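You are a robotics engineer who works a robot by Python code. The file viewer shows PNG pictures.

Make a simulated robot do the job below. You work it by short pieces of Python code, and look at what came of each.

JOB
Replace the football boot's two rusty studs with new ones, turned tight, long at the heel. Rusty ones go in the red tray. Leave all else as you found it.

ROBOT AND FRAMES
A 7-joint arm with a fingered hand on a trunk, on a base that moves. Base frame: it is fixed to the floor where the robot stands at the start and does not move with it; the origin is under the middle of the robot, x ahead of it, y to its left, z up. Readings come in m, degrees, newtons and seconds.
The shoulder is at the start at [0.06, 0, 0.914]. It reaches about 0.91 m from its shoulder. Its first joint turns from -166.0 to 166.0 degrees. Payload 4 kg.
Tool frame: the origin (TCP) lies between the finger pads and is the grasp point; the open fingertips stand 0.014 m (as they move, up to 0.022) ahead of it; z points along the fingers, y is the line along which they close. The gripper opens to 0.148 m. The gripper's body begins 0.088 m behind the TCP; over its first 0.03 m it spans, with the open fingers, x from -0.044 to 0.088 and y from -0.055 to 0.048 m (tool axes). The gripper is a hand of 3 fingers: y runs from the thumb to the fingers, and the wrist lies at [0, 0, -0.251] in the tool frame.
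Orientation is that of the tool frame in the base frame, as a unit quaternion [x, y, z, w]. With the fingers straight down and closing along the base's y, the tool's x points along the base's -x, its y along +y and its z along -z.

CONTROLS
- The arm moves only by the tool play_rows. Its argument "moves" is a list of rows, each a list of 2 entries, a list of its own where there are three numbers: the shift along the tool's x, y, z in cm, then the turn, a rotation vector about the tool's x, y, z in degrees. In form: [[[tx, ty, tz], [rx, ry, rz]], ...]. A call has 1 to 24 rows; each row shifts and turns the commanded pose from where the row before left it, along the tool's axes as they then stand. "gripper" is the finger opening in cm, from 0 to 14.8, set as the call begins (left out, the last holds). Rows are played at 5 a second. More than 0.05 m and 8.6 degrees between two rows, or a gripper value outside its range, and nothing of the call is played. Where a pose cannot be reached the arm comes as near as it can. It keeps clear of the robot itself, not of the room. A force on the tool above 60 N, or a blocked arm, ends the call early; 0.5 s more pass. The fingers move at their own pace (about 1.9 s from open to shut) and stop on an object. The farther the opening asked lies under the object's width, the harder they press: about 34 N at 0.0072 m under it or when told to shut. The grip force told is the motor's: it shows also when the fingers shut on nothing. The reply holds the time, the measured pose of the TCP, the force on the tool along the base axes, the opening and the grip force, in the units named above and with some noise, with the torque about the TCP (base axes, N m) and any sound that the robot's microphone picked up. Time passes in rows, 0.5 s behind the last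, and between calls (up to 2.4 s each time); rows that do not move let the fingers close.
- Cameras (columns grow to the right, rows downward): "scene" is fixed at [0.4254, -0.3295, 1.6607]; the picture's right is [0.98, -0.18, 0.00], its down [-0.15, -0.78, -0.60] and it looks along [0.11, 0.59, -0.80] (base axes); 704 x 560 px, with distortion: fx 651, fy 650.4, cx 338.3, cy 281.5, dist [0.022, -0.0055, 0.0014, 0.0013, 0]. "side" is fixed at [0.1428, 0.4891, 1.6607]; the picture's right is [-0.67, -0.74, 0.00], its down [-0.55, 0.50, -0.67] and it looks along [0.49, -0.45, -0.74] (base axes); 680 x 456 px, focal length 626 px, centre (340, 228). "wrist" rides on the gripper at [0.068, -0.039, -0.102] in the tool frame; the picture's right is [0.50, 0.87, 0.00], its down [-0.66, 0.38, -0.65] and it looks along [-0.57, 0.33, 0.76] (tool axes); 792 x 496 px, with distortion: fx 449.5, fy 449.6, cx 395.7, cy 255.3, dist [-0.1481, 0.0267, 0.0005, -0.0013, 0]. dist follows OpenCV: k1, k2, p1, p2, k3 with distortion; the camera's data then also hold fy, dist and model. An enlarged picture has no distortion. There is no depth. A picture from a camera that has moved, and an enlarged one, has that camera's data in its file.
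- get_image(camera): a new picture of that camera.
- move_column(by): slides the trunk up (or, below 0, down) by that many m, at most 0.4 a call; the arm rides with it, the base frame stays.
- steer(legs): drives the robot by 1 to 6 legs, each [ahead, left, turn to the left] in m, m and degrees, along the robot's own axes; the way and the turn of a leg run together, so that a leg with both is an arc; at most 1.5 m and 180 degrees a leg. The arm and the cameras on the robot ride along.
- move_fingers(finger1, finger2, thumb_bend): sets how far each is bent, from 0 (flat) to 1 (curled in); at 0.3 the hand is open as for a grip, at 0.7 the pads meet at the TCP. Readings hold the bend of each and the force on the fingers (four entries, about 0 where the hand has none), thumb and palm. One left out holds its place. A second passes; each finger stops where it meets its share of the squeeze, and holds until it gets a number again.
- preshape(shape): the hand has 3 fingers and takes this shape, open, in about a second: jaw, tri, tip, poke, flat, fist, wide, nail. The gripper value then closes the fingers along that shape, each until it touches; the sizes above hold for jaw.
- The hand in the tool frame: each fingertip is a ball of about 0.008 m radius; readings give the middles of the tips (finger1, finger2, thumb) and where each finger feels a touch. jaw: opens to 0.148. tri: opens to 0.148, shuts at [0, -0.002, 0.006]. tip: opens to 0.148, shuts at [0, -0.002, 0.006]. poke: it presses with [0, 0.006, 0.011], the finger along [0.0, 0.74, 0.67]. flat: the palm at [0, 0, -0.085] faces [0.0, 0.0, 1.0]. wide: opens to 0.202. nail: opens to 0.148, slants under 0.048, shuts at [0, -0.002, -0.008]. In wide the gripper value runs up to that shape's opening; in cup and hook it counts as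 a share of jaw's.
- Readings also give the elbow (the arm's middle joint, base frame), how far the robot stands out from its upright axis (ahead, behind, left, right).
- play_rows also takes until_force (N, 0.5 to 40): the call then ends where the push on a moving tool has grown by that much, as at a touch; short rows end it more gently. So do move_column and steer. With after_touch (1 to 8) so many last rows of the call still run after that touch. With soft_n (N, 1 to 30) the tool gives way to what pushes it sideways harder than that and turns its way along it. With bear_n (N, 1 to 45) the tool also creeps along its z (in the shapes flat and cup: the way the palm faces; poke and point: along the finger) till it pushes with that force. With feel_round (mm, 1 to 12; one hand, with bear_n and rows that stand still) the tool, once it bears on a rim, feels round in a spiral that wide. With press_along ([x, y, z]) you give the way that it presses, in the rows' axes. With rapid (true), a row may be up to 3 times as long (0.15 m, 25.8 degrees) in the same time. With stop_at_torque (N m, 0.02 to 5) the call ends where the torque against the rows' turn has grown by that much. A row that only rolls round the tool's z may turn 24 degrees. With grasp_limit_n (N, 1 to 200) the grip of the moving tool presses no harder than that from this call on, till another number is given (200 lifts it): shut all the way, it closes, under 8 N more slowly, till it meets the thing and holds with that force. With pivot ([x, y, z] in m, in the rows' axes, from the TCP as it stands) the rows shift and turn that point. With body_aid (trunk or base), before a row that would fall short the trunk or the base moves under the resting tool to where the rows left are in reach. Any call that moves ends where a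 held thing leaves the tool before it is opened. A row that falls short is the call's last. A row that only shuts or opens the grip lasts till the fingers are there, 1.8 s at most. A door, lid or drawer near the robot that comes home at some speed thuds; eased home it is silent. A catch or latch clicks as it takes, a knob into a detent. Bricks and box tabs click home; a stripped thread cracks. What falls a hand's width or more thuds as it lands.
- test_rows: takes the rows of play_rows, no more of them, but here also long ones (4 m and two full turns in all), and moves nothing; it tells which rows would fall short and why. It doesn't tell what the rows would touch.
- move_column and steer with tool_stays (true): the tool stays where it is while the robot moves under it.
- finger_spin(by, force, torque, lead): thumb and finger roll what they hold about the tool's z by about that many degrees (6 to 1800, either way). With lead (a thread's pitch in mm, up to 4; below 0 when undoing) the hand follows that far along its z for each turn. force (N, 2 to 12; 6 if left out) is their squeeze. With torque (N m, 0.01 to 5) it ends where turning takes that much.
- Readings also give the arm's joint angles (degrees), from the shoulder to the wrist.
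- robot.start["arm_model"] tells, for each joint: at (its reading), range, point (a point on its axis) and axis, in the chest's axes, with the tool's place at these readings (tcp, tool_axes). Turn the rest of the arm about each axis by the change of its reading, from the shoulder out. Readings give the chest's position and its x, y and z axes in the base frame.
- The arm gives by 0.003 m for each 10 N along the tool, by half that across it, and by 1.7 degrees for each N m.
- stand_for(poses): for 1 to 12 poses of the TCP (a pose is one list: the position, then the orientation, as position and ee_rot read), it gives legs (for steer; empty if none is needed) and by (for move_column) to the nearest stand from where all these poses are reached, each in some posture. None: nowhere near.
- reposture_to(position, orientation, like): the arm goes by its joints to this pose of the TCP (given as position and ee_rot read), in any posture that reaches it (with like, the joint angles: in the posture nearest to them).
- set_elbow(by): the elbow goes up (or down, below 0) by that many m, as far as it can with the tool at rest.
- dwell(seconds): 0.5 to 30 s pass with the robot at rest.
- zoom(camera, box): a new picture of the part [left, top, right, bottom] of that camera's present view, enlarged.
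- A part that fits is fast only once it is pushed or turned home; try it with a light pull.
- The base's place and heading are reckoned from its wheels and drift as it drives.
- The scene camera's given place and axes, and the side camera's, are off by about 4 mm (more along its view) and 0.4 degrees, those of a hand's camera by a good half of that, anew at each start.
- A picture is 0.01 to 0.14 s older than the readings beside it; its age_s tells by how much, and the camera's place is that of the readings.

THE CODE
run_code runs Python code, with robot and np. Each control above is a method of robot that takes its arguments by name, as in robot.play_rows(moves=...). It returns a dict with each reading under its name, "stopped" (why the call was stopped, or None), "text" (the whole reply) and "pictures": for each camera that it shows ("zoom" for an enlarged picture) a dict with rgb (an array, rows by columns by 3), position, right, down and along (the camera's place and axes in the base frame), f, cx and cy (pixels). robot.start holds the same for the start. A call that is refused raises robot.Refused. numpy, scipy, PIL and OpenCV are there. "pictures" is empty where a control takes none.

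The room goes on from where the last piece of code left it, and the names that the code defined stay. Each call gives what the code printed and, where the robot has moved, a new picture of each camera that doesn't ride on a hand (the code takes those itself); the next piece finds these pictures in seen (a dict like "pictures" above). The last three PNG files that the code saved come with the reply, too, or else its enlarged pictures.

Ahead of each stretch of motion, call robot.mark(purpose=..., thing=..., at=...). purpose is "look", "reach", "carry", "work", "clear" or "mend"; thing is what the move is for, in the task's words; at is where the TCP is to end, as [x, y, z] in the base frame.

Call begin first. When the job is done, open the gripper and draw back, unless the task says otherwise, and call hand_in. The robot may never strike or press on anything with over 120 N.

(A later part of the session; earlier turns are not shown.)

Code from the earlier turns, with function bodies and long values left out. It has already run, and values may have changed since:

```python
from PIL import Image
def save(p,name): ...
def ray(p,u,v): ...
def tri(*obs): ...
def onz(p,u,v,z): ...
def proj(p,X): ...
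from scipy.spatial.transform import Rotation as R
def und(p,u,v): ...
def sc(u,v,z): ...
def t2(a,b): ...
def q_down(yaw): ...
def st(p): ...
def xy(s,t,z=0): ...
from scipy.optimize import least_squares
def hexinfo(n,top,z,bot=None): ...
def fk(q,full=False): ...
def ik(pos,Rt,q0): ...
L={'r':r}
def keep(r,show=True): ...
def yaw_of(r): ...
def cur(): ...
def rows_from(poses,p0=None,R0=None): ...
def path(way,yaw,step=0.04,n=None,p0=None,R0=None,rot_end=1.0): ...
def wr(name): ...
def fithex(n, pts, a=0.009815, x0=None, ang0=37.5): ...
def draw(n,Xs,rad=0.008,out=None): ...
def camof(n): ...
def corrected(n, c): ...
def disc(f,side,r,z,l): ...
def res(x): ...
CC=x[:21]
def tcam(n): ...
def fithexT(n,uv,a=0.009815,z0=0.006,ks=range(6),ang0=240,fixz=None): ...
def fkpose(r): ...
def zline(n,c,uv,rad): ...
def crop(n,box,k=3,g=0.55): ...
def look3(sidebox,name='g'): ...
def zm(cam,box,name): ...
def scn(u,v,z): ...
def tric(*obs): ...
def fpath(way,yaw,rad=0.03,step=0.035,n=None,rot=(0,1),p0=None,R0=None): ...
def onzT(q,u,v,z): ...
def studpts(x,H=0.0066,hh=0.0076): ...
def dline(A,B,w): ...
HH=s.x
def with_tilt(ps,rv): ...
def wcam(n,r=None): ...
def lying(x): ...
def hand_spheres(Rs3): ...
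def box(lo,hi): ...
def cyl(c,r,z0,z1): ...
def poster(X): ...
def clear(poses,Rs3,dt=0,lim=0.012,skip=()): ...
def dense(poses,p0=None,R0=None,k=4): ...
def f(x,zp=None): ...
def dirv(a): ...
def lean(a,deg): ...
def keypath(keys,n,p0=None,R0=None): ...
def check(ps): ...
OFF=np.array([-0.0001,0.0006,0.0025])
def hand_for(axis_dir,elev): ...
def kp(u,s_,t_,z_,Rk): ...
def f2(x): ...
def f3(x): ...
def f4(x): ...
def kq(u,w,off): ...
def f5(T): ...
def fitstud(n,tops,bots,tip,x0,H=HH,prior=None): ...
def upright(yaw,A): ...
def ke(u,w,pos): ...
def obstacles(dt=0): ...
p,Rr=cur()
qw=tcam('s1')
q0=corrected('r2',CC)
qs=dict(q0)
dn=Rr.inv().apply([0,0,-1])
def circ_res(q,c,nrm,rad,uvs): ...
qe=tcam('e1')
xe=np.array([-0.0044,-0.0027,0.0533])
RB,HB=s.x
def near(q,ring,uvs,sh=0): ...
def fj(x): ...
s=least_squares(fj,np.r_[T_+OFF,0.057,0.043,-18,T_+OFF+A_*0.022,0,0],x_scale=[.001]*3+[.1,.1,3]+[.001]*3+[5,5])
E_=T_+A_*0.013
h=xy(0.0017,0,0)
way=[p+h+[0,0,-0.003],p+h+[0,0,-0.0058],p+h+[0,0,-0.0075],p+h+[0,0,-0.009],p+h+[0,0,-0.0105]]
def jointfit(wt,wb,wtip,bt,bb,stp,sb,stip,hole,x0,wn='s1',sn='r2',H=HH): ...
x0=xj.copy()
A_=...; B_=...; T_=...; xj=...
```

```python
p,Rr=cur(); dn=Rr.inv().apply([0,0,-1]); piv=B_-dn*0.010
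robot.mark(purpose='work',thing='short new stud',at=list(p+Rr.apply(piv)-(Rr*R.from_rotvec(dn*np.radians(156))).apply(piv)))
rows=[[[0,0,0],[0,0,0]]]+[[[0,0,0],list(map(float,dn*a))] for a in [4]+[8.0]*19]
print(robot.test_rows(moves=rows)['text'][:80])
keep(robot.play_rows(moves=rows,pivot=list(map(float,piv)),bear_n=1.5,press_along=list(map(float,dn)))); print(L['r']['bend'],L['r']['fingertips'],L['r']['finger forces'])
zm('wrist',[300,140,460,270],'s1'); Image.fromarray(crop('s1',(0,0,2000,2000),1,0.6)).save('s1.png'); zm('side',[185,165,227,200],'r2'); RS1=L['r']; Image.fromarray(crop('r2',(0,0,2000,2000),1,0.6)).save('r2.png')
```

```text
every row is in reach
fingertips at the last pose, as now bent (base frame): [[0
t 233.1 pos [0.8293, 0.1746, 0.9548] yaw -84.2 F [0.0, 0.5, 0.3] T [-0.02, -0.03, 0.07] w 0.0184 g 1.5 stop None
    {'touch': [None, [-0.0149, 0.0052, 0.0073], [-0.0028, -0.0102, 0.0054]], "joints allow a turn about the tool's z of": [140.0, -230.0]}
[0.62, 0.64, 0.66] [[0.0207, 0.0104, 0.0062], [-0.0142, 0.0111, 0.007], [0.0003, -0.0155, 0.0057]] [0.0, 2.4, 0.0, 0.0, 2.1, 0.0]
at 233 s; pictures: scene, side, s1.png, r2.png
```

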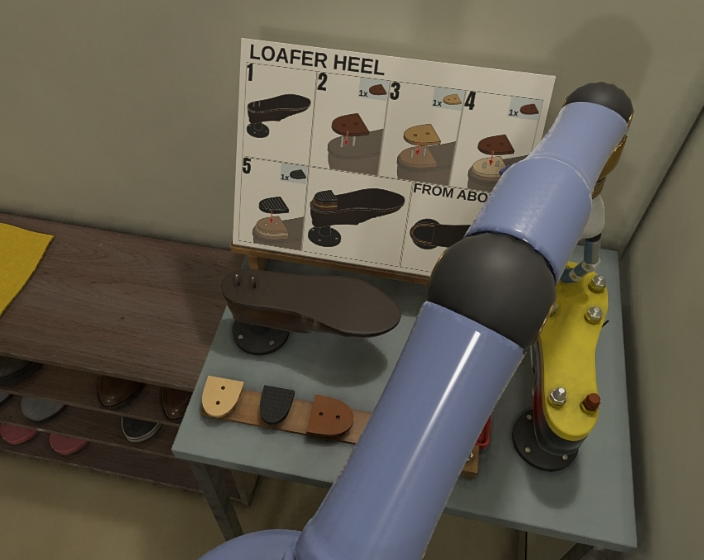

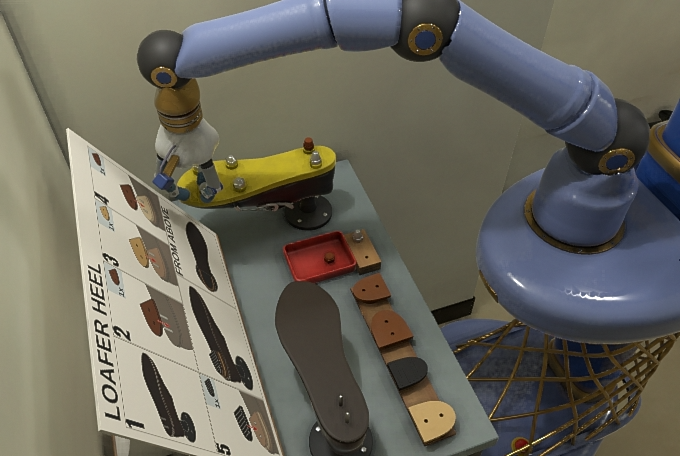

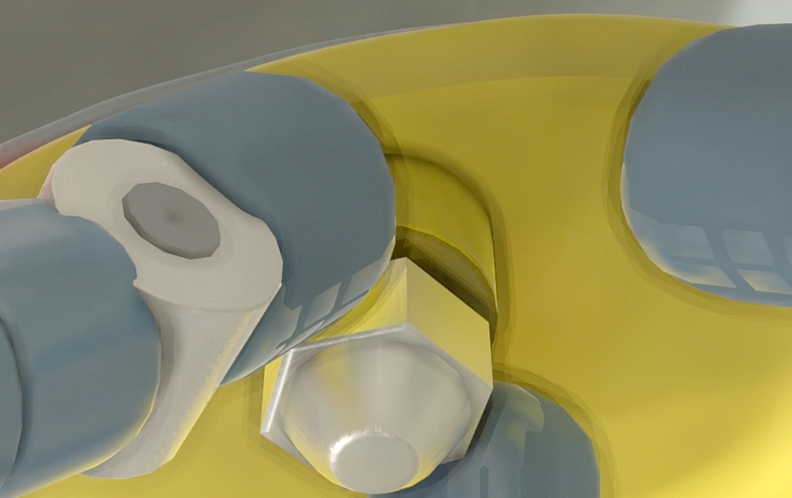

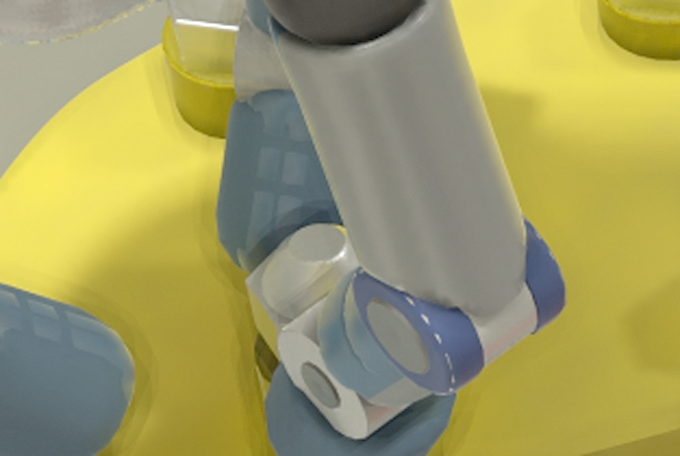

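```python
x0=xj.copy(); x0[:3]+=[-0.002,-0.002,-0.002]
xj,T_,A_,B_=jointfit([(407,322),(492,385),(260,432),(284,351)],[(405,257),(489,321)],(374,462),[(398,226),(430,235),(462,254),(490,285)],[(388,154),(420,160),(460,182),(490,212)],[(247,277)],[],(317,243),(339,340),x0)
print(L['r']['joint angles'],xj[5])
```

```text
[-0.4 -0.4  2.6  2.2 -1.6  3.3 -0.5 -3.4  0.3 -2.7  0.8 -1.3  1.2  2.6
 -6.6 -6.  -5.4 -2.   4.7  5.7  4.6  7.4  1.9  1.7  3.4 -0.4 -3.7 -0.9
  0.1 -0.1]
T [-0.0088 -0.0041  0.    ] A [ 0.0497 -0.0674  0.9965] lean (s,t) [-0.0061  0.0014] boss - end (s,t,z) [-0.0022  0.0011  0.0047] boss [0.8245 0.1673 0.9467]
[21.1, 51.3, 2.8, 54.2, -6.8, 73.8, 44.6] -13.952595102458181
at 233 s; pictures: none, as the robot has not moved
```

```python
T_,A_,sp,e=fitstud('s1',[(407,322),(492,385),(260,432),(284,351)],[(405,257),(489,321)],(374,462),[-0.009,-0.004,0.006]); p,Rr=cur(); dn=Rr.inv().apply([0,0,-1])
print(T_,A_,dn,sp,e)
s=least_squares(lambda v:circ_res(tcam('s1'),T_+OFF+dn*v[0],dn,RB,[(398,226),(430,235),(462,254),(490,285)]),[0.011],x_scale=0.001); print('hex top over boss',s.x,np.round(s.fun,1),'world',p+Rr.apply(T_))
```

```text
[-0.0104 -0.0034  0.0022] [ 0.0598 -0.0664  0.996 ] [ 0.0456 -0.0627  0.997 ] -14.106041293131048 [-1.5  1.   0.1  1.9  0.8  1.3  1.  -2.9 -0.1 -0.8 -1.  -1.   0.7  0.7]
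hex top over boss [0.011] [ 0.6 -0.1 -1.1  0.8] world [0.8271 0.1639 0.9529]
at 233 s; pictures: none, as the robot has not moved
```

```python
p,Rr=cur(); C=p+Rr.apply(T_); G=C+[0,0,0.0022]; y0=yaw_of(L['r']); Rv=R.from_quat(q_down(y0))
robot.mark(purpose='work',thing='short new stud',at=list(G))
rows=[[[0,0,0],[0,0,0]]]+rows_from(keypath([(1,G,Rv)],2))+[[[0,0,0],[0,0,-a]] for a in [12]+[24]*7+[12]]
print(robot.test_rows(moves=rows)['text'][:60])
keep(robot.play_rows(moves=rows,gripper=3.2)); print(L['r']['bend'],L['r']['fingertips'],L['r']['finger forces'],L['r']['joint angles'])
zm('wrist',[320,160,480,290],'s1'); Image.fromarray(crop('s1',(0,0,2000,2000),1,0.6)).save('s1.png'); zm('side',[185,165,227,200],'r2'); RS1=L['r']; Image.fromarray(crop('r2',(0,0,2000,2000),1,0.6)).save('r2.png')
```

```text
every row is in reach
fingertips at the last pose, as now be
t 236.8 pos [0.8292, 0.1653, 0.9537] yaw 107.8 F [0.3, -0.7, 0.3] T [0.0, 0.0, 0.01] w 0.0325 g 0.1 stop None
    {"joints allow a turn about the tool's z of": [340.0, -40.0]}
[0.61, 0.61, 0.61] [[0.021, 0.012, 0.0058], [-0.0211, 0.0122, 0.0065], [0.0006, -0.0237, 0.0064]] [0.0, 0.0, 0.1, 0.1, 0.0, 0.0] [39.5, 55.7, 39.7, 55.3, -32.7, 78.7, -136.9]
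at 237 s; pictures: scene, side, s1.png, r2.png
```

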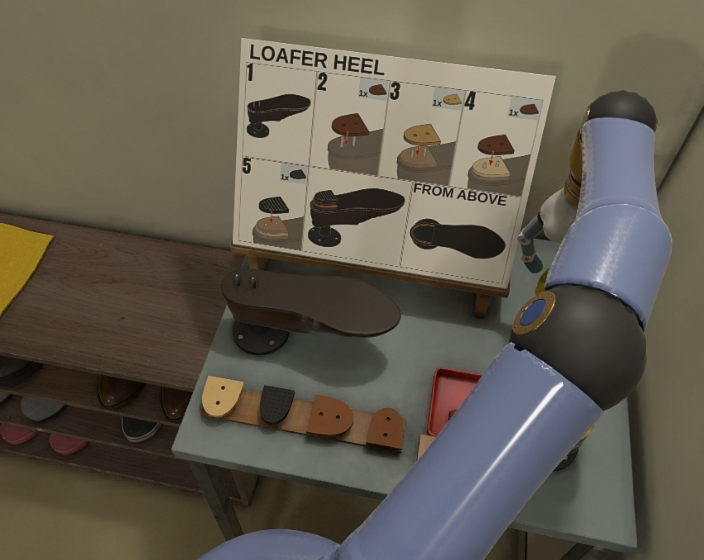

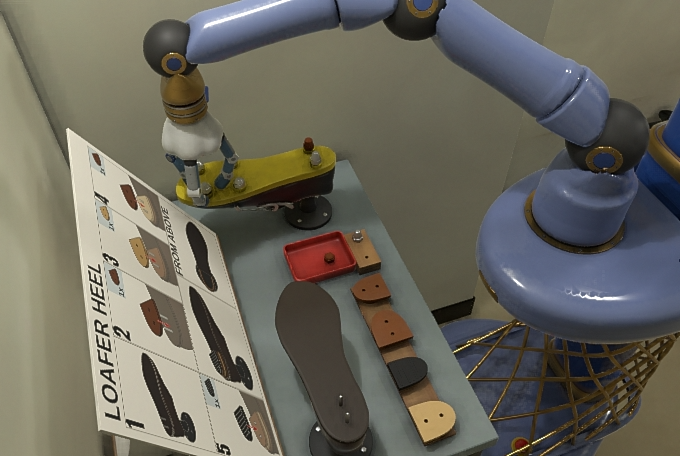

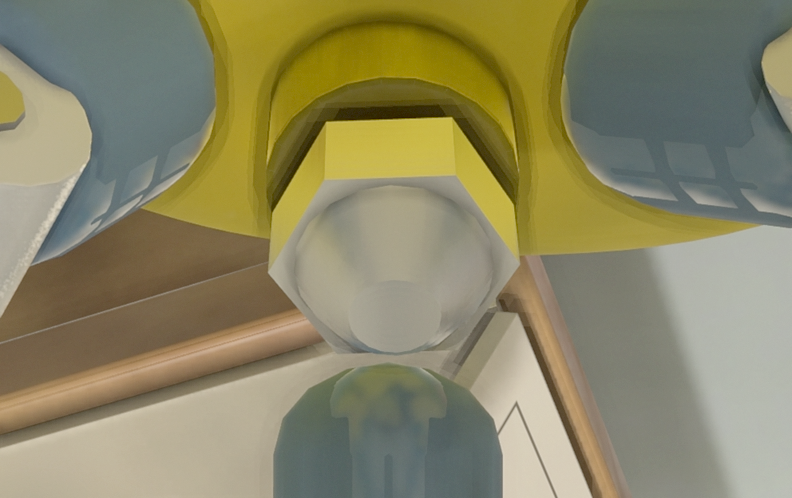

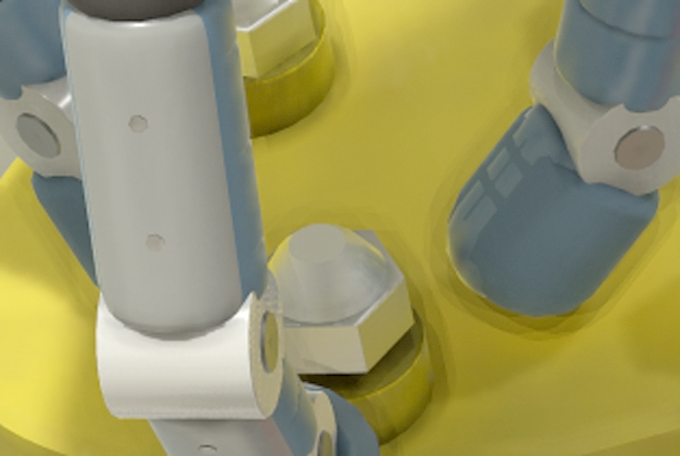

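```python
T_,A_,sp,e=fitstud('s1',[(268,272),(334,353),(520,264),(455,177),(325,180)],[(325,121),(452,117)],(395,316),[0,0,0.005]); print(T_,A_,sp,e)
def gap(n,T,uvs):
    s=least_squares(lambda v:circ_res(tcam(n),T+OFF+np.array([0,0,v[0]]),np.array([0,0,1.]),RB,uvs),[0.011],x_scale=0.001); return s.x[0]-0.008,np.round(s.fun,1)
print(gap('s1',T_,[(385,78),(320,96),(450,89)]))
```

```text
[-0.0001 -0.0004  0.0012] [-0.0037 -0.0154  0.9999] -1.4587218938259774 [-0.7  0.2  1.  -0.  -1.1  0.5  1.2 -0.8 -0.1  0.3  0.9 -0.3 -0.9 -0.2
 -0.3  0.4]
(np.float64(0.002994877656326358), array([-0.3,  0.5, -0.2]))
at 237 s; pictures: none, as the robot has not moved
```

```python
TURN=[12]+[24]*7+[12]
def stroke(sign=1,tq=0.1,lim=8,angles=TURN,show=True):
    r=robot.play_rows(moves=[[[0,0,0],[0,0,0]]]+[[[0,0,0],[0,0,sign*a]] for a in angles],gripper=0,grasp_limit_n=lim,stop_at_torque=tq); keep(r,False)
    if show: print('t',r['clock'],'yaw',round(yaw_of(r),1),'pos',r['position'],'F',r['ft_force'],'T',r['torque'],'w',r['width'],r['finger forces'],r.get('touch'),r['stopped'],r.get('heard'))
    return r
def back(sign=1,angles=TURN,shift=(0,0,0),opening=2.7):
    r=robot.play_rows(moves=[[[0,0,0],[0,0,0]]]+([[list(shift),[0,0,0]]] if any(shift) else [])+[[[0,0,0],[0,0,-sign*a]] for a in angles],gripper=opening); keep(r,False); print('  back t',r['clock'],round(yaw_of(r),1),r['stopped']); return r
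def wz(n='s1'):
    zm('wrist',[320,160,480,290],n); Image.fromarray(crop(n,(0,0,2000,2000),1,0.6)).save(n+'.png')
robot.mark(purpose='work',thing='short new stud',at=list(L['r']['position']))
stroke(); wz('s1')
```

```text
t 240.2 yaw -84.3 pos [0.8263, 0.165, 0.953] F [0.5, 0.4, -0.2] T [0.03, -0.03, 0.0] w 0.0142 [4.1, 4.1, 0.0, 0.0, 4.6, 0.0] [[0.0076, 0.0031, 0.0065], [-0.0077, 0.0046, 0.0054], [-0.0008, -0.0078, 0.0059]] None None
at 240 s; pictures: scene, side, s1.png
```

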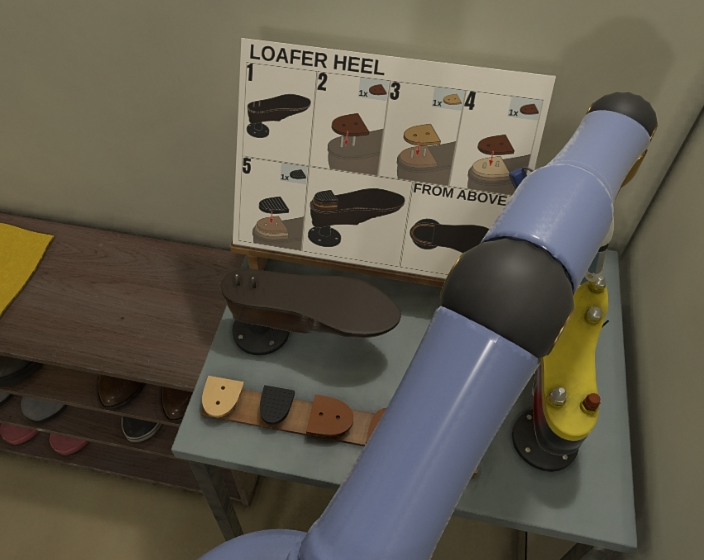

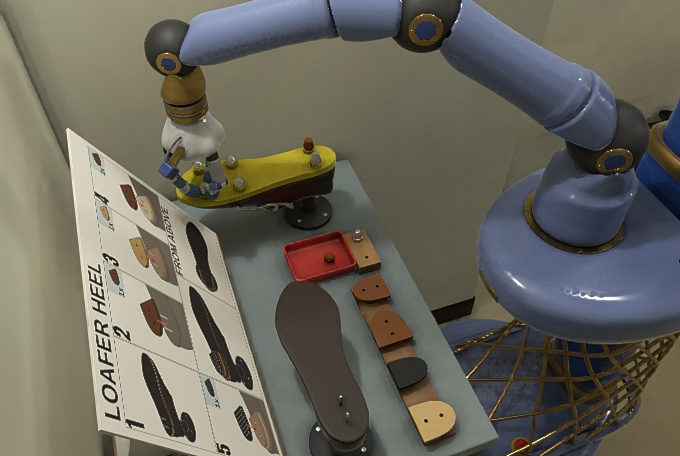

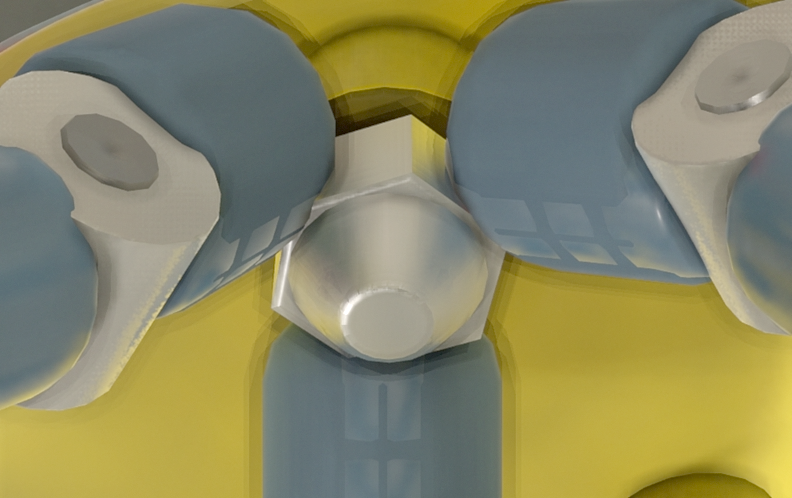

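```python
T_,A_,sp,e=fitstud('s1',[(413,175),(273,306),(480,340)],[(412,115)],(386,324),[0,0,0.005]); print(T_,A_,sp,e)
print(gap('s1',T_,[(385,87),(340,94),(440,96)]))
back(); stroke(lim=10); wz('s2')
```

```text
[-0.0012 -0.0001  0.0017] [0.0177 0.0165 0.9997] -19.400325683824867 [-0.7 -0.2 -0.7  0.5 -0.2 -0.8  1.2  0.4  0.5  0. ]
(np.float64(0.0030058065237739597), array([-0.4,  0.5, -0.1]))
  back t 243.5 108.0 None
t 246.4 yaw -84.4 pos [0.8281, 0.1648, 0.9536] F [0.6, 1.4, -0.1] T [0.04, 0.02, 0.04] w 0.0152 [7.4, 7.3, 0.0, 0.1, 8.2, 0.0] [[0.0077, 0.0023, 0.0051], [-0.0068, 0.0054, 0.0054], [-0.0018, -0.0095, 0.0054]] None None
at 246 s; pictures: scene, side, s2.png
```

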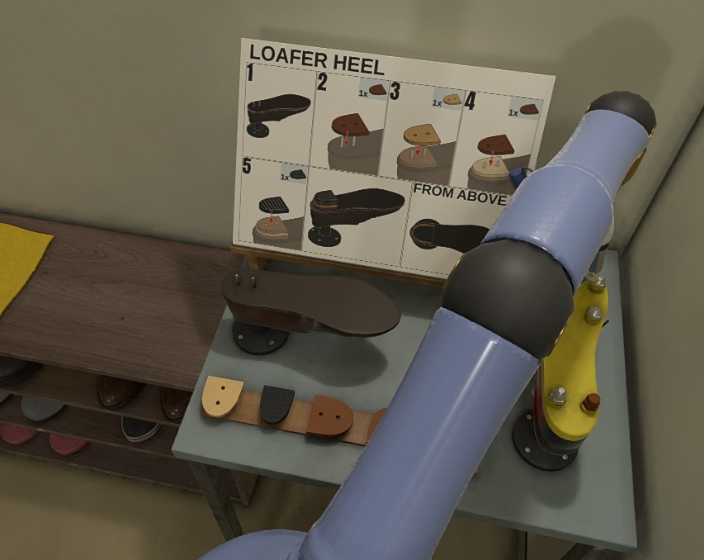

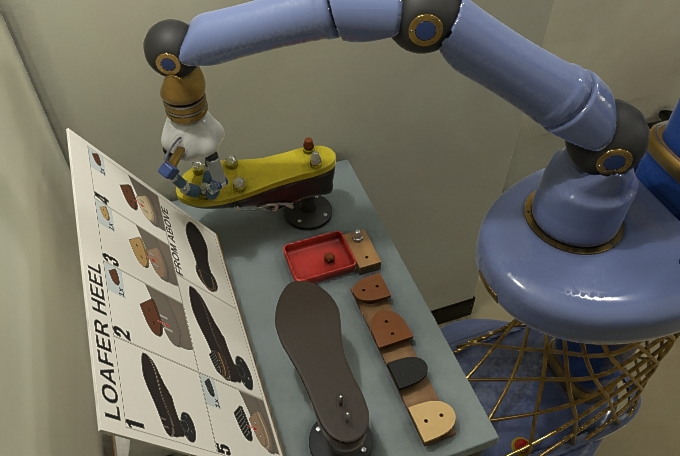

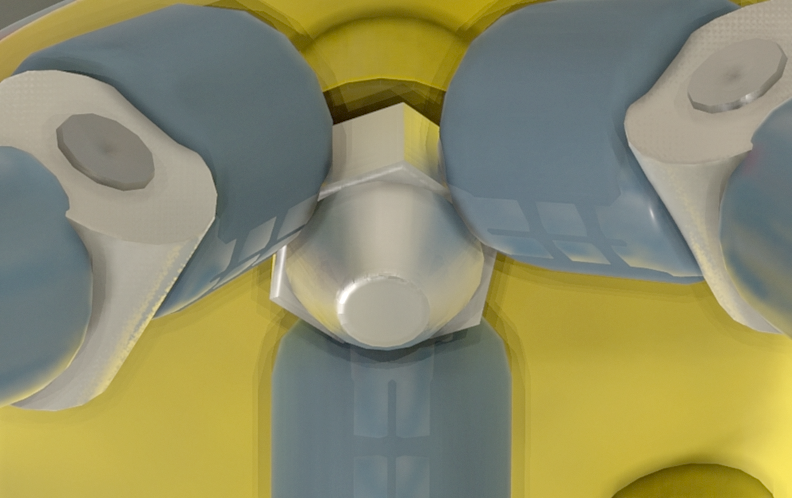

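```python
T_,A_,sp,e=fitstud('s2',[(404,162),(271,299),(480,322)],[(403,103)],(384,312),[0,0,0.005]); print(T_,A_,sp,e)
print(gap('s2',T_,[(385,79),(335,87),(435,87)]))
zm('side',[185,165,227,200],'r3')
Image.fromarray(np.hstack([crop(n,(220,180,460,430),2.5,0.6) for n in ['r2','r3']])).save('r3.png')
```

```text
[-0.001  -0.0006  0.0027] [ 0.0198 -0.0053  0.9998] 38.25593257617647 [-0.5  0.2  0.4 -0.1 -0.4  0.5  0.  -0.6  0.5 -0.1]
(np.float64(0.0024702887545590135), array([-0.4,  0.1,  0.3]))
at 246 s; pictures: r3.png
```

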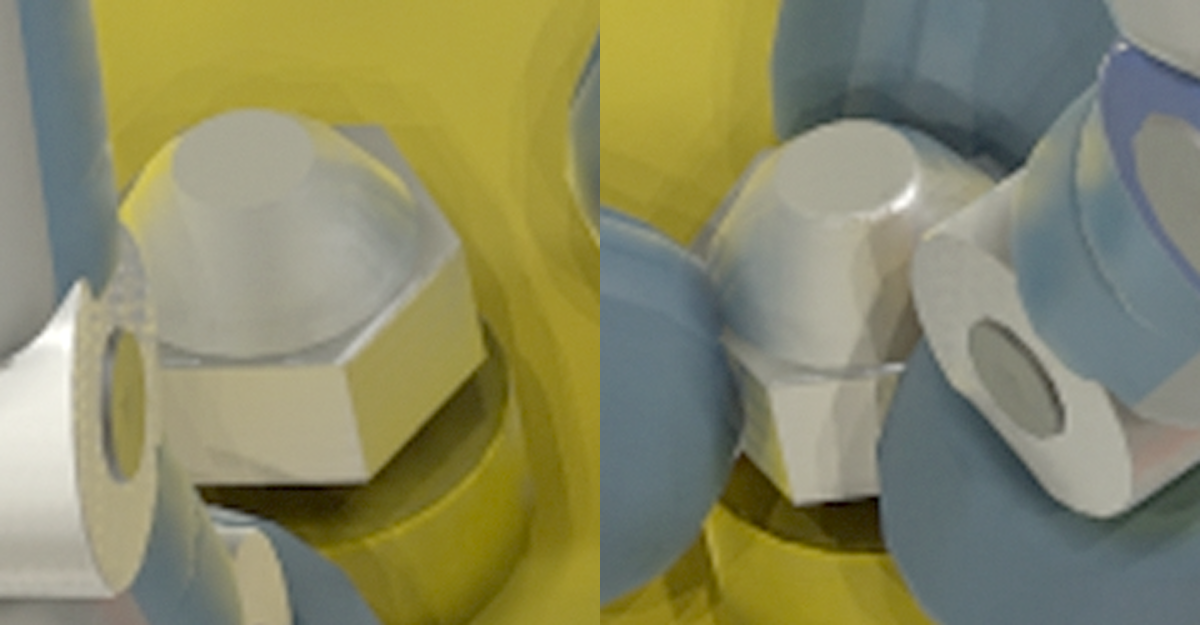

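```python
for i in range(5):
    back(); r=stroke(lim=10)
    if r['stopped'] or r.get('heard'): break
wz('s2'); zm('side',[185,165,227,200],'r3')
Image.fromarray(np.hstack([crop(n,(220,180,460,430),2.5,0.6) for n in ['r2','r3']])).save('r3.png')
```

```text
back t 249.7 107.8 None
t 252.6 yaw -84.6 pos [0.8275, 0.1661, 0.9539] F [2.6, 2.3, -0.1] T [0.02, -0.02, 0.02] w 0.0153 [9.2, 7.8, 0.1, 0.0, 6.2, 0.1] [[0.0077, 0.0023, 0.0066], [-0.0064, 0.0047, 0.0054], [-0.0014, -0.009, 0.0048]] None None
  back t 255.9 107.8 None
t 259.1 yaw -84.3 pos [0.8275, 0.1659, 0.9533] F [-0.5, 1.6, -0.6] T [-0.01, 0.01, 0.01] w 0.0136 [8.1, 7.6, 0.1, 0.0, 8.4, 0.1] [[0.0086, 0.0038, 0.0053], [-0.0082, 0.0052, 0.007], [-0.0015, -0.0075, 0.0063]] None None
  back t 262.5 107.8 None
t 265.4 yaw -84.4 pos [0.8276, 0.1642, 0.9539] F [0.5, 1.6, -0.1] T [0.03, 0.0, 0.0] w 0.0154 [8.2, 7.5, 0.0, 0.0, 7.6, 0.0] [[0.0078, 0.0035, 0.0049], [-0.0068, 0.0058, 0.0051], [-0.0007, -0.0087, 0.005]] None None
  back t 268.6 107.7 None
t 271.5 yaw -84.7 pos [0.8277, 0.1644, 0.9529] F [0.8, 2.5, -0.3] T [0.07, -0.02, 0.01] w 0.0154 [11.8, 7.5, 0.0, 0.0, 7.6, 0.0] [[0.0075, 0.0044, 0.0071], [-0.0068, 0.0051, 0.0047], [0.0, -0.0093, 0.0047]] None None
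  back t 274.8 108.1 None
t 277.7 yaw -84.5 pos [0.8281, 0.1663, 0.9525] F [0.3, 1.4, 0.0] T [0.02, 0.0, 0.01] w 0.0156 [8.5, 8.1, 0.0, 0.0, 7.2, 0.0] [[0.0084, 0.0031, 0.0047], [-0.0085, 0.0049, 0.0046], [0.0003, -0.0078, 0.0047]] None None
at 278 s; pictures: scene, side, s2.png, r3.png
```

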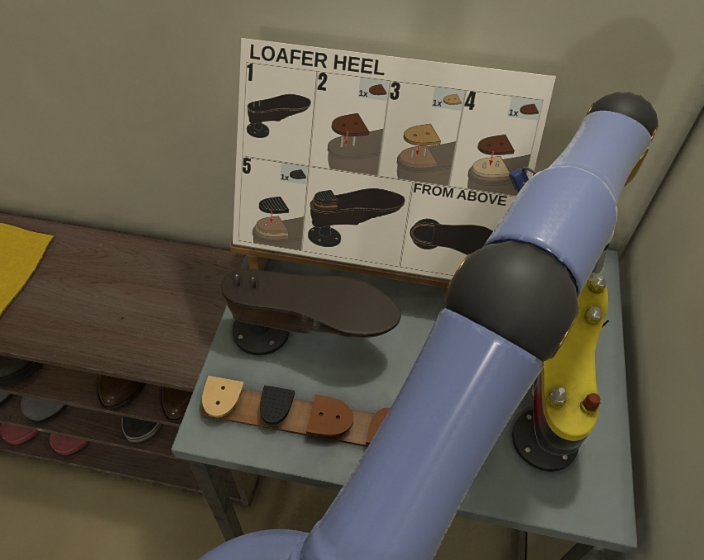

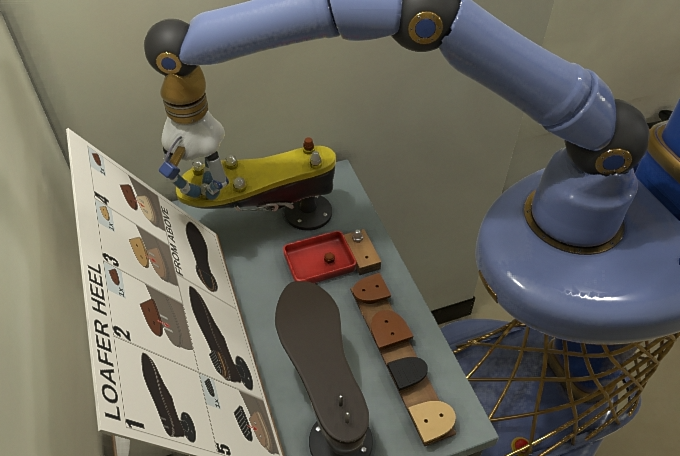

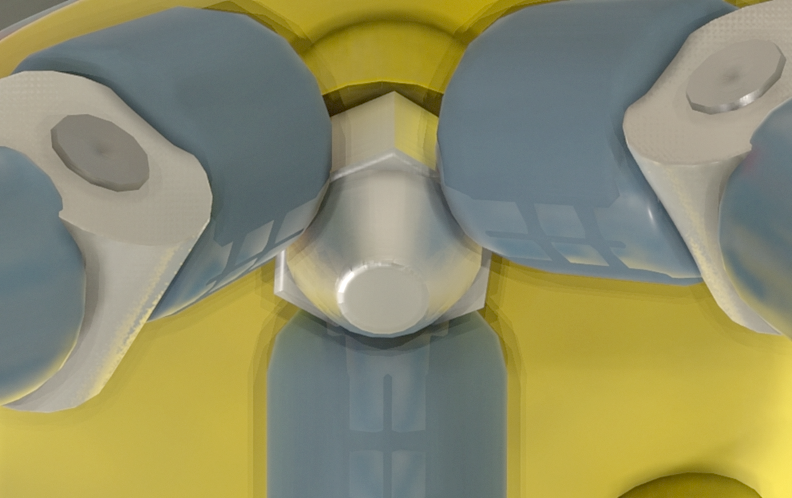

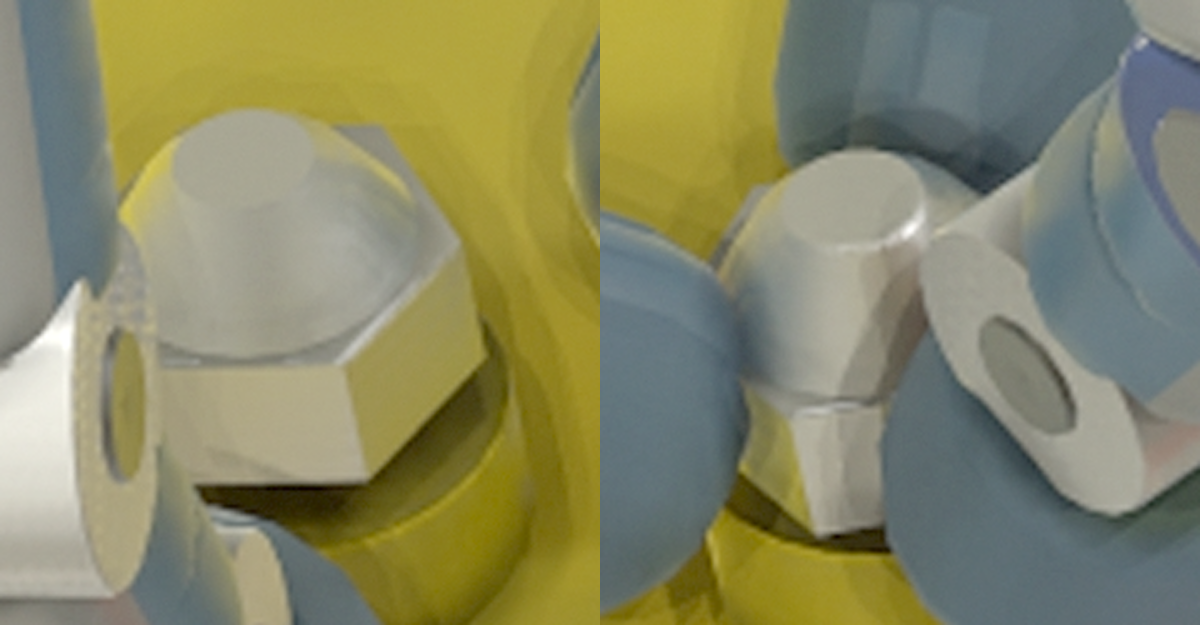

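```python
T_,A_,sp,e=fitstud('s2',[(395,150),(274,293),(484,308)],[(394,91)],(384,298),[0,0,0.005]); print(T_,sp,e,gap('s2',T_,[(385,82),(335,90),(435,90)]))
for i in range(2):
    back(); r=stroke(lim=12)
    if r['stopped'] or r.get('heard'): break
wz('s2'); zm('side',[185,165,227,200],'r3')
Image.fromarray(np.hstack([crop(n,(220,180,460,430),2.5,0.6) for n in ['r2','r3']])).save('r3.png')
```

```text
[-0.0007 -0.0008  0.0037] 34.74375183076253 [-0.2 -1.1  0.4  0.4 -0.8 -0.7  0.7  0.3 -0.1  1.1] (np.float64(0.00040688139999314234), array([-0.3, -0.1,  0.5]))
  back t 280.9 108.1 None
t 283.6 yaw -38.1 pos [0.8238, 0.1664, 0.9548] F [-6.3, 5.3, 0.5] T [0.02, -0.04, 0.05] w 0.0127 [8.9, 17.0, 0.0, 0.0, 11.9, 0.1] [[0.0038, 0.0028, 0.0044], [-0.0111, 0.0069, 0.0063], [-0.003, -0.0082, 0.0052]] stopped in row 10: the torque grew by the amount asked; the commanded pose is now the measured one None
at 284 s; pictures: scene, side, s2.png, r3.png
```

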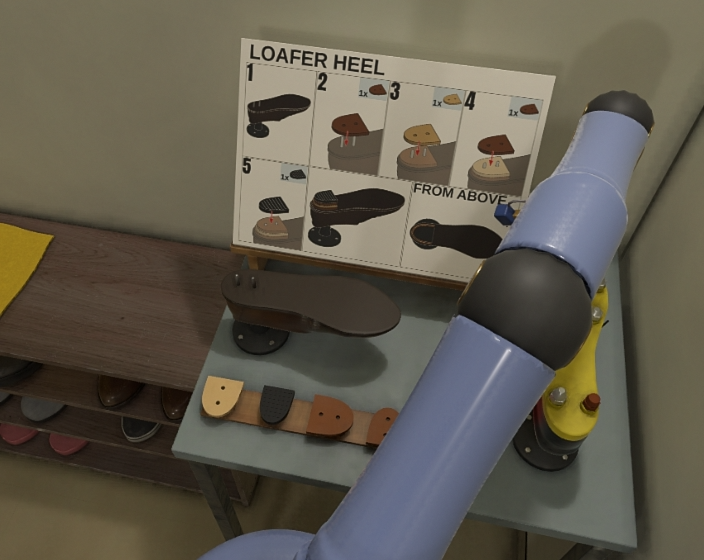

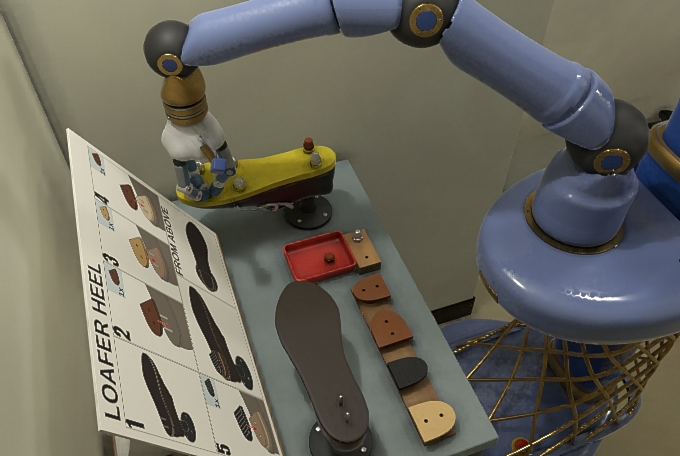

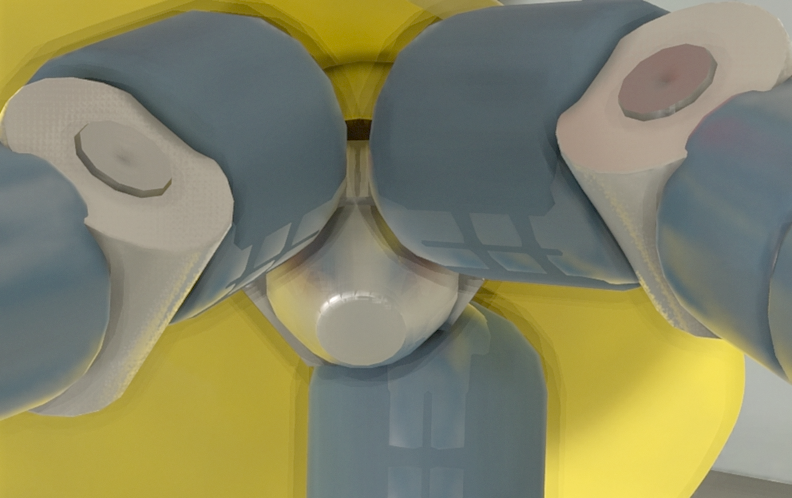

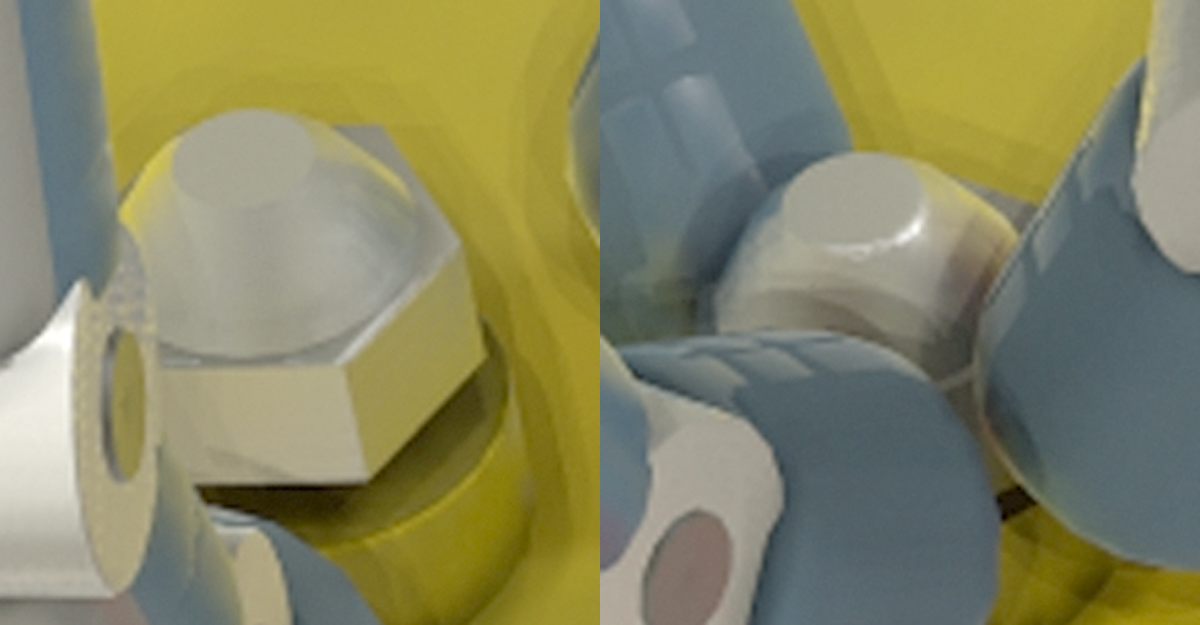

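```python
p,Rr=cur(); sh=Rr.inv().apply(np.array([0.8280,0.1654,0.9536])-p)*100; print(sh)
back(angles=[12,24,24,12],shift=tuple(map(float,sh))); wz('s1'); print(L['r']['position'],L['r']['ee_rot'])
```

```text
[-0.3931  0.1808  0.1165]
  back t 286.9 34.1 None
[0.8321, 0.1636, 0.953] [-0.293, 0.956, 0.002, -0.001]
at 287 s; pictures: scene, side, s1.png
```

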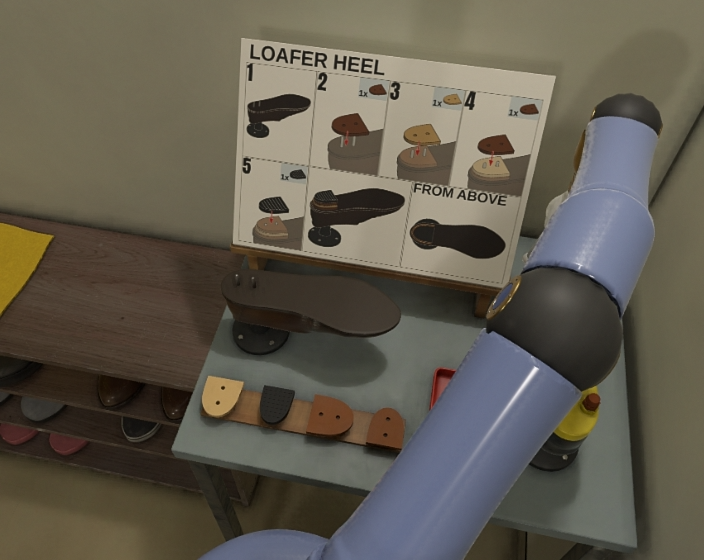

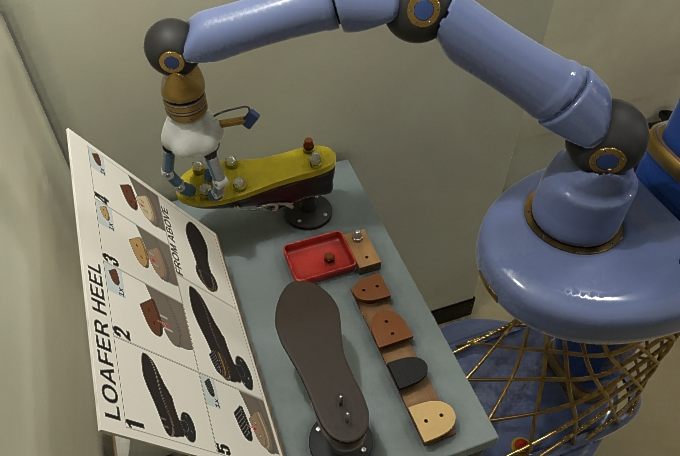

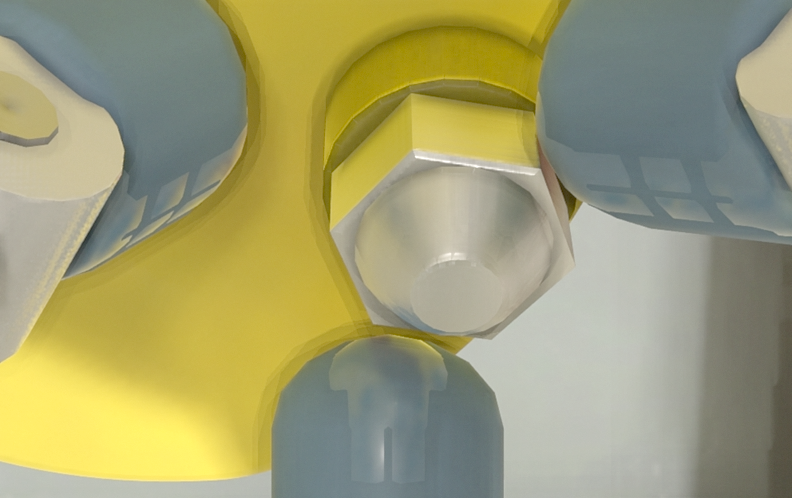

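```python
T_,A_,sp,e=fitstud('s1',[(412,150),(541,168),(575,265),(490,339),(330,231)],[(411,93),(535,111),(332,172)],(456,296),[0.003,0.004,0.006]); print(T_,A_,sp,e,gap('s1',T_,[(445,79),(380,97),(510,90)]))
def hexang(sp): return (yaw_of(L['r'])-sp)%60
print('hex angle',hexang(sp),L['r']['finger forces'],L['r']['ft_force'])
```

```text
[0.003  0.0034 0.0027] [-0.0001 -0.0005  1.    ] -49.742028886354895 [ 0.7 -0.3 -0.7  0.9  0.3  1.3  1.2  0.2 -0.  -0.1  0.1 -1.  -2.  -0.2
  0.2 -0.4  0.3 -0.4] (np.float64(3.1832085617227585e-05), array([-0.1,  0.7, -0.6]))
hex angle 23.820812926201768 [0.0, 0.0, 0.0, 0.0, 0.0, 0.0] [0.6, -0.1, 0.0]
at 287 s; pictures: none, as the robot has not moved
```

```python
robot.mark(purpose='work',thing='short new stud',at=[0.8278,0.1655,0.954])
keep(robot.play_rows(moves=[[[0.3,0.34,-0.12],[0,0,0]]]))
r=stroke(tq=0.2,lim=22,angles=[4]*18); wz('s2'); print(r['fingertips'],r['grip_force'])
```

```text
t 287.5 pos [0.8275, 0.1647, 0.9558] yaw 33.7 F [-0.3, 0.5, 0.4] T [-0.01, 0.0, 0.0] w 0.0279 g 0.0 stop None
    {"joints allow a turn about the tool's z of": [260.0, -110.0]}
t 292.6 yaw -7.6 pos [0.8274, 0.1629, 0.9523] F [-0.5, -1.8, 0.6] T [0.1, -0.17, 0.14] w 0.0131 [19.7, 20.7, 0.1, 0.0, 18.6, 0.0] [[0.0066, 0.0081, 0.0056], [-0.0089, 0.0076, 0.0135], [-0.0006, -0.0072, 0.0045]] stopped in row 14: the torque grew by the amount asked; the commanded pose is now the measured one None
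[[0.0102, 0.0099, 0.0051], [-0.0108, 0.0062, 0.0053], [0.0004, -0.012, 0.0054]] 22.1
at 293 s; pictures: scene, side, s2.png
```

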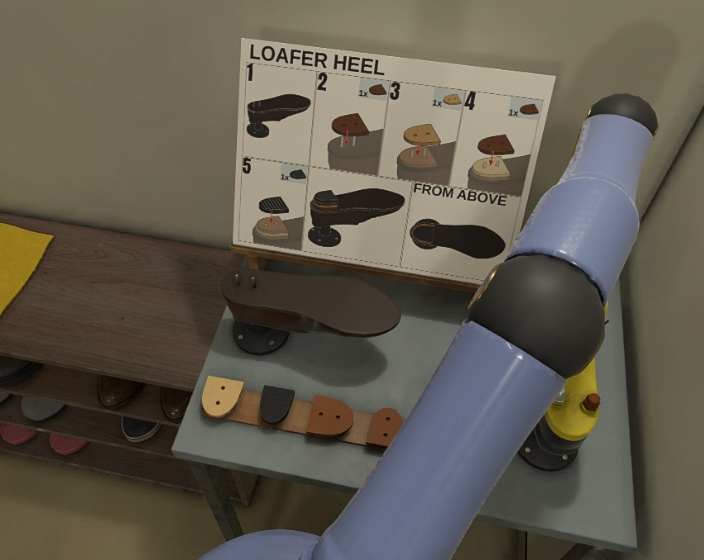

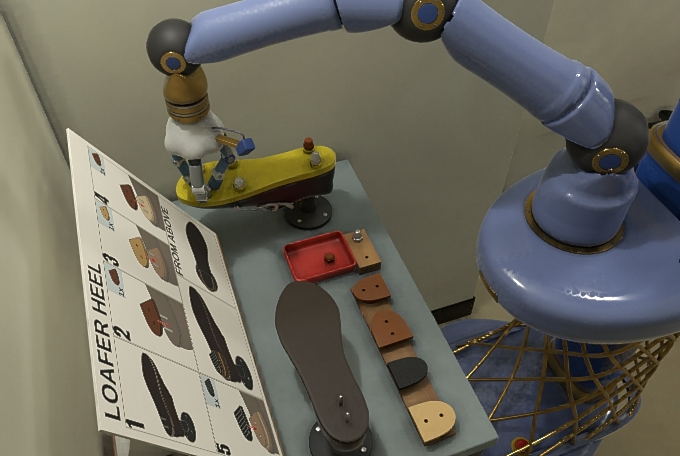

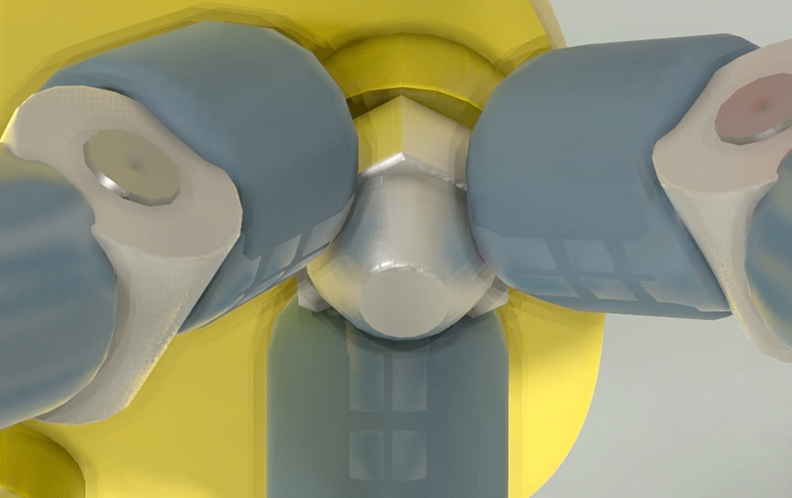

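```python
T_,A_,sp,e=fitstud('s2',[(403,152),(298,303),(508,302)],[(403,96)],(403,303),[0.001,0.001,0.006]); print(T_,A_,sp,e,hexang(sp))
keep(robot.dwell(seconds=0.5)); print(L['r']['finger forces'])
```

```text
[-0.0005  0.0008  0.0041] [0.0135 0.0011 0.9999] -30.421060218671016 [-0.   0.7  0.9  0.3 -0.7  0.9 -0.3 -1.3  0.2 -0.6] 22.853425506079084
t 293.1 pos [0.8273, 0.1628, 0.9524] yaw -7.6 F [-0.6, -1.8, 1.0] T [0.06, -0.18, 0.15] w 0.013 g 21.4 stop None
    {'mean force': [-0.21, -1.67, 0.57], 'touch': [[0.0062, 0.0071, 0.0053], [-0.0088, 0.0079, 0.0143], [0.0001, -0.0069, 0.0055]]}
[20.2, 19.6, 0.0, 0.0, 18.1, 0.0]
at 293 s; pictures: scene, side
```

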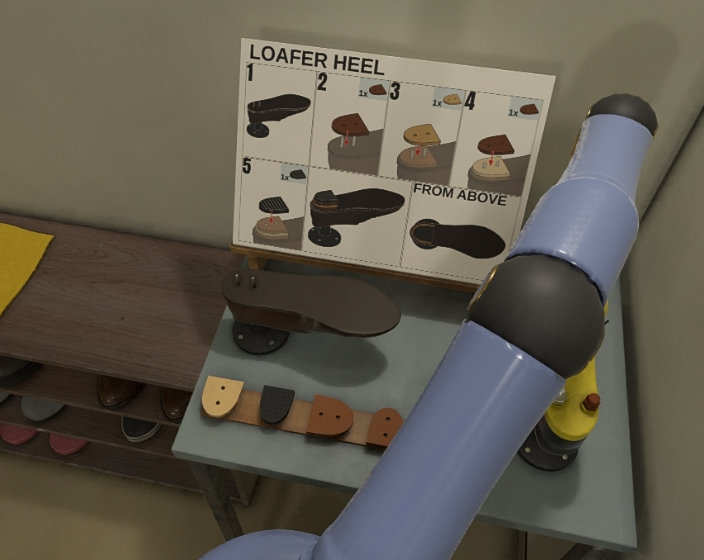

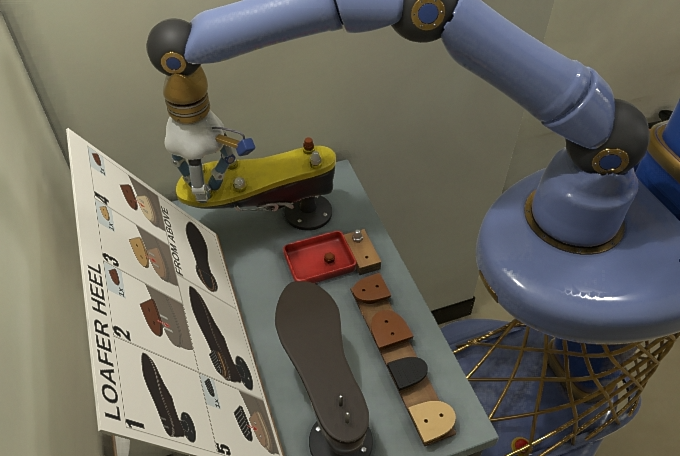

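```python
back(angles=[12,24,12],shift=(-0.05,0.08,-0.2)); wz('s1'); print(L['r']['position'],L['r']['ee_rot'])
```

```text
back t 295.4 40.0 None
[0.8277, 0.1646, 0.9564] [-0.342, 0.94, 0.002, -0.002]
at 295 s; pictures: scene, side, s1.png
```

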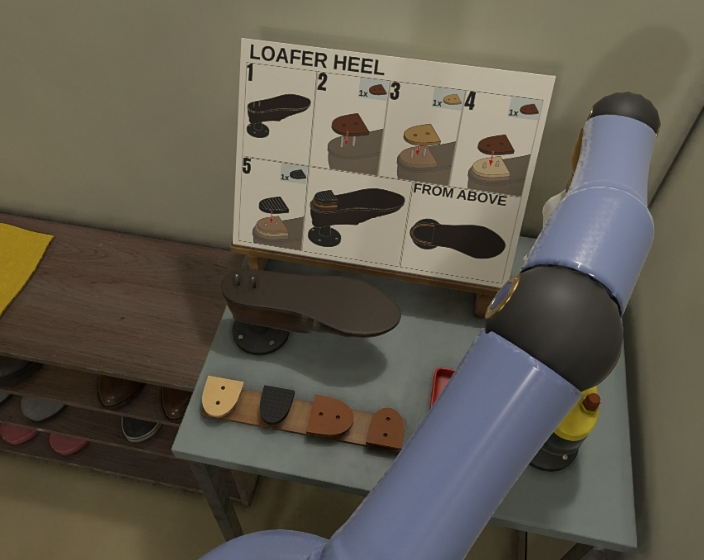

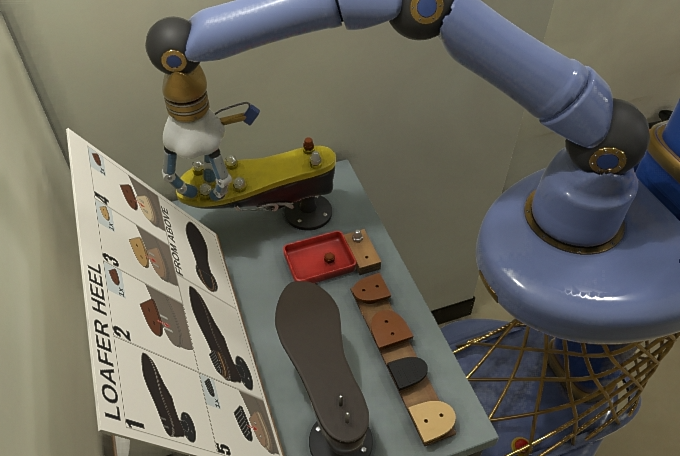

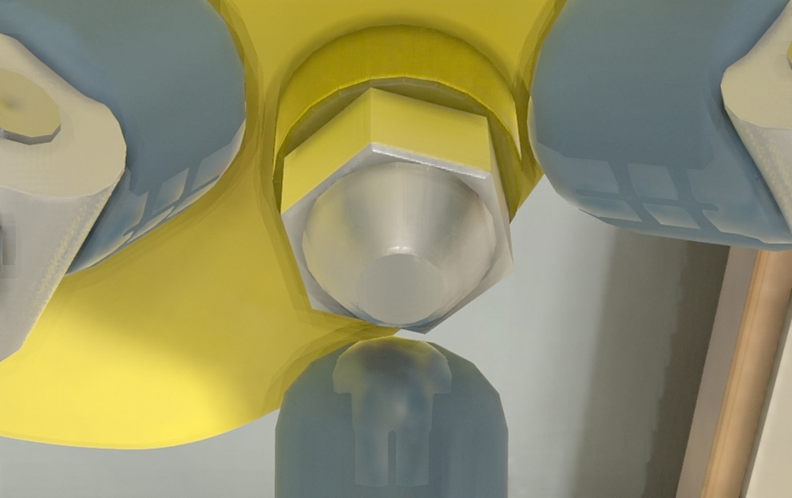

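```python
T_,A_,sp,e=fitstud('s1',[(372,143),(494,172),(514,266),(425,334),(311,307),(280,215)],[(372,87),(487,117),(284,157)],(401,289),[0.0,0.001,0.008]); print(T_,A_,sp,e,'hex angle',hexang(sp),gap('s1',T_,[(395,78),(330,95),(460,90)]))
```

```text
[-0.0005  0.0005  0.0057] [-0.0023 -0.0189  0.9998] -42.762239678365184 [ 0.1 -0.2 -1.3  0.8  0.4  3.6 -0.3 -0.7  1.2  0.8  1.5 -0.6 -1.3 -0.9
 -1.  -1.4  0.1 -0.7  0.6 -0.7] hex angle 22.74767663228792 (np.float64(-0.0001230063551501369), array([-0.4,  0.1,  0.4]))
at 295 s; pictures: none, as the robot has not moved
```

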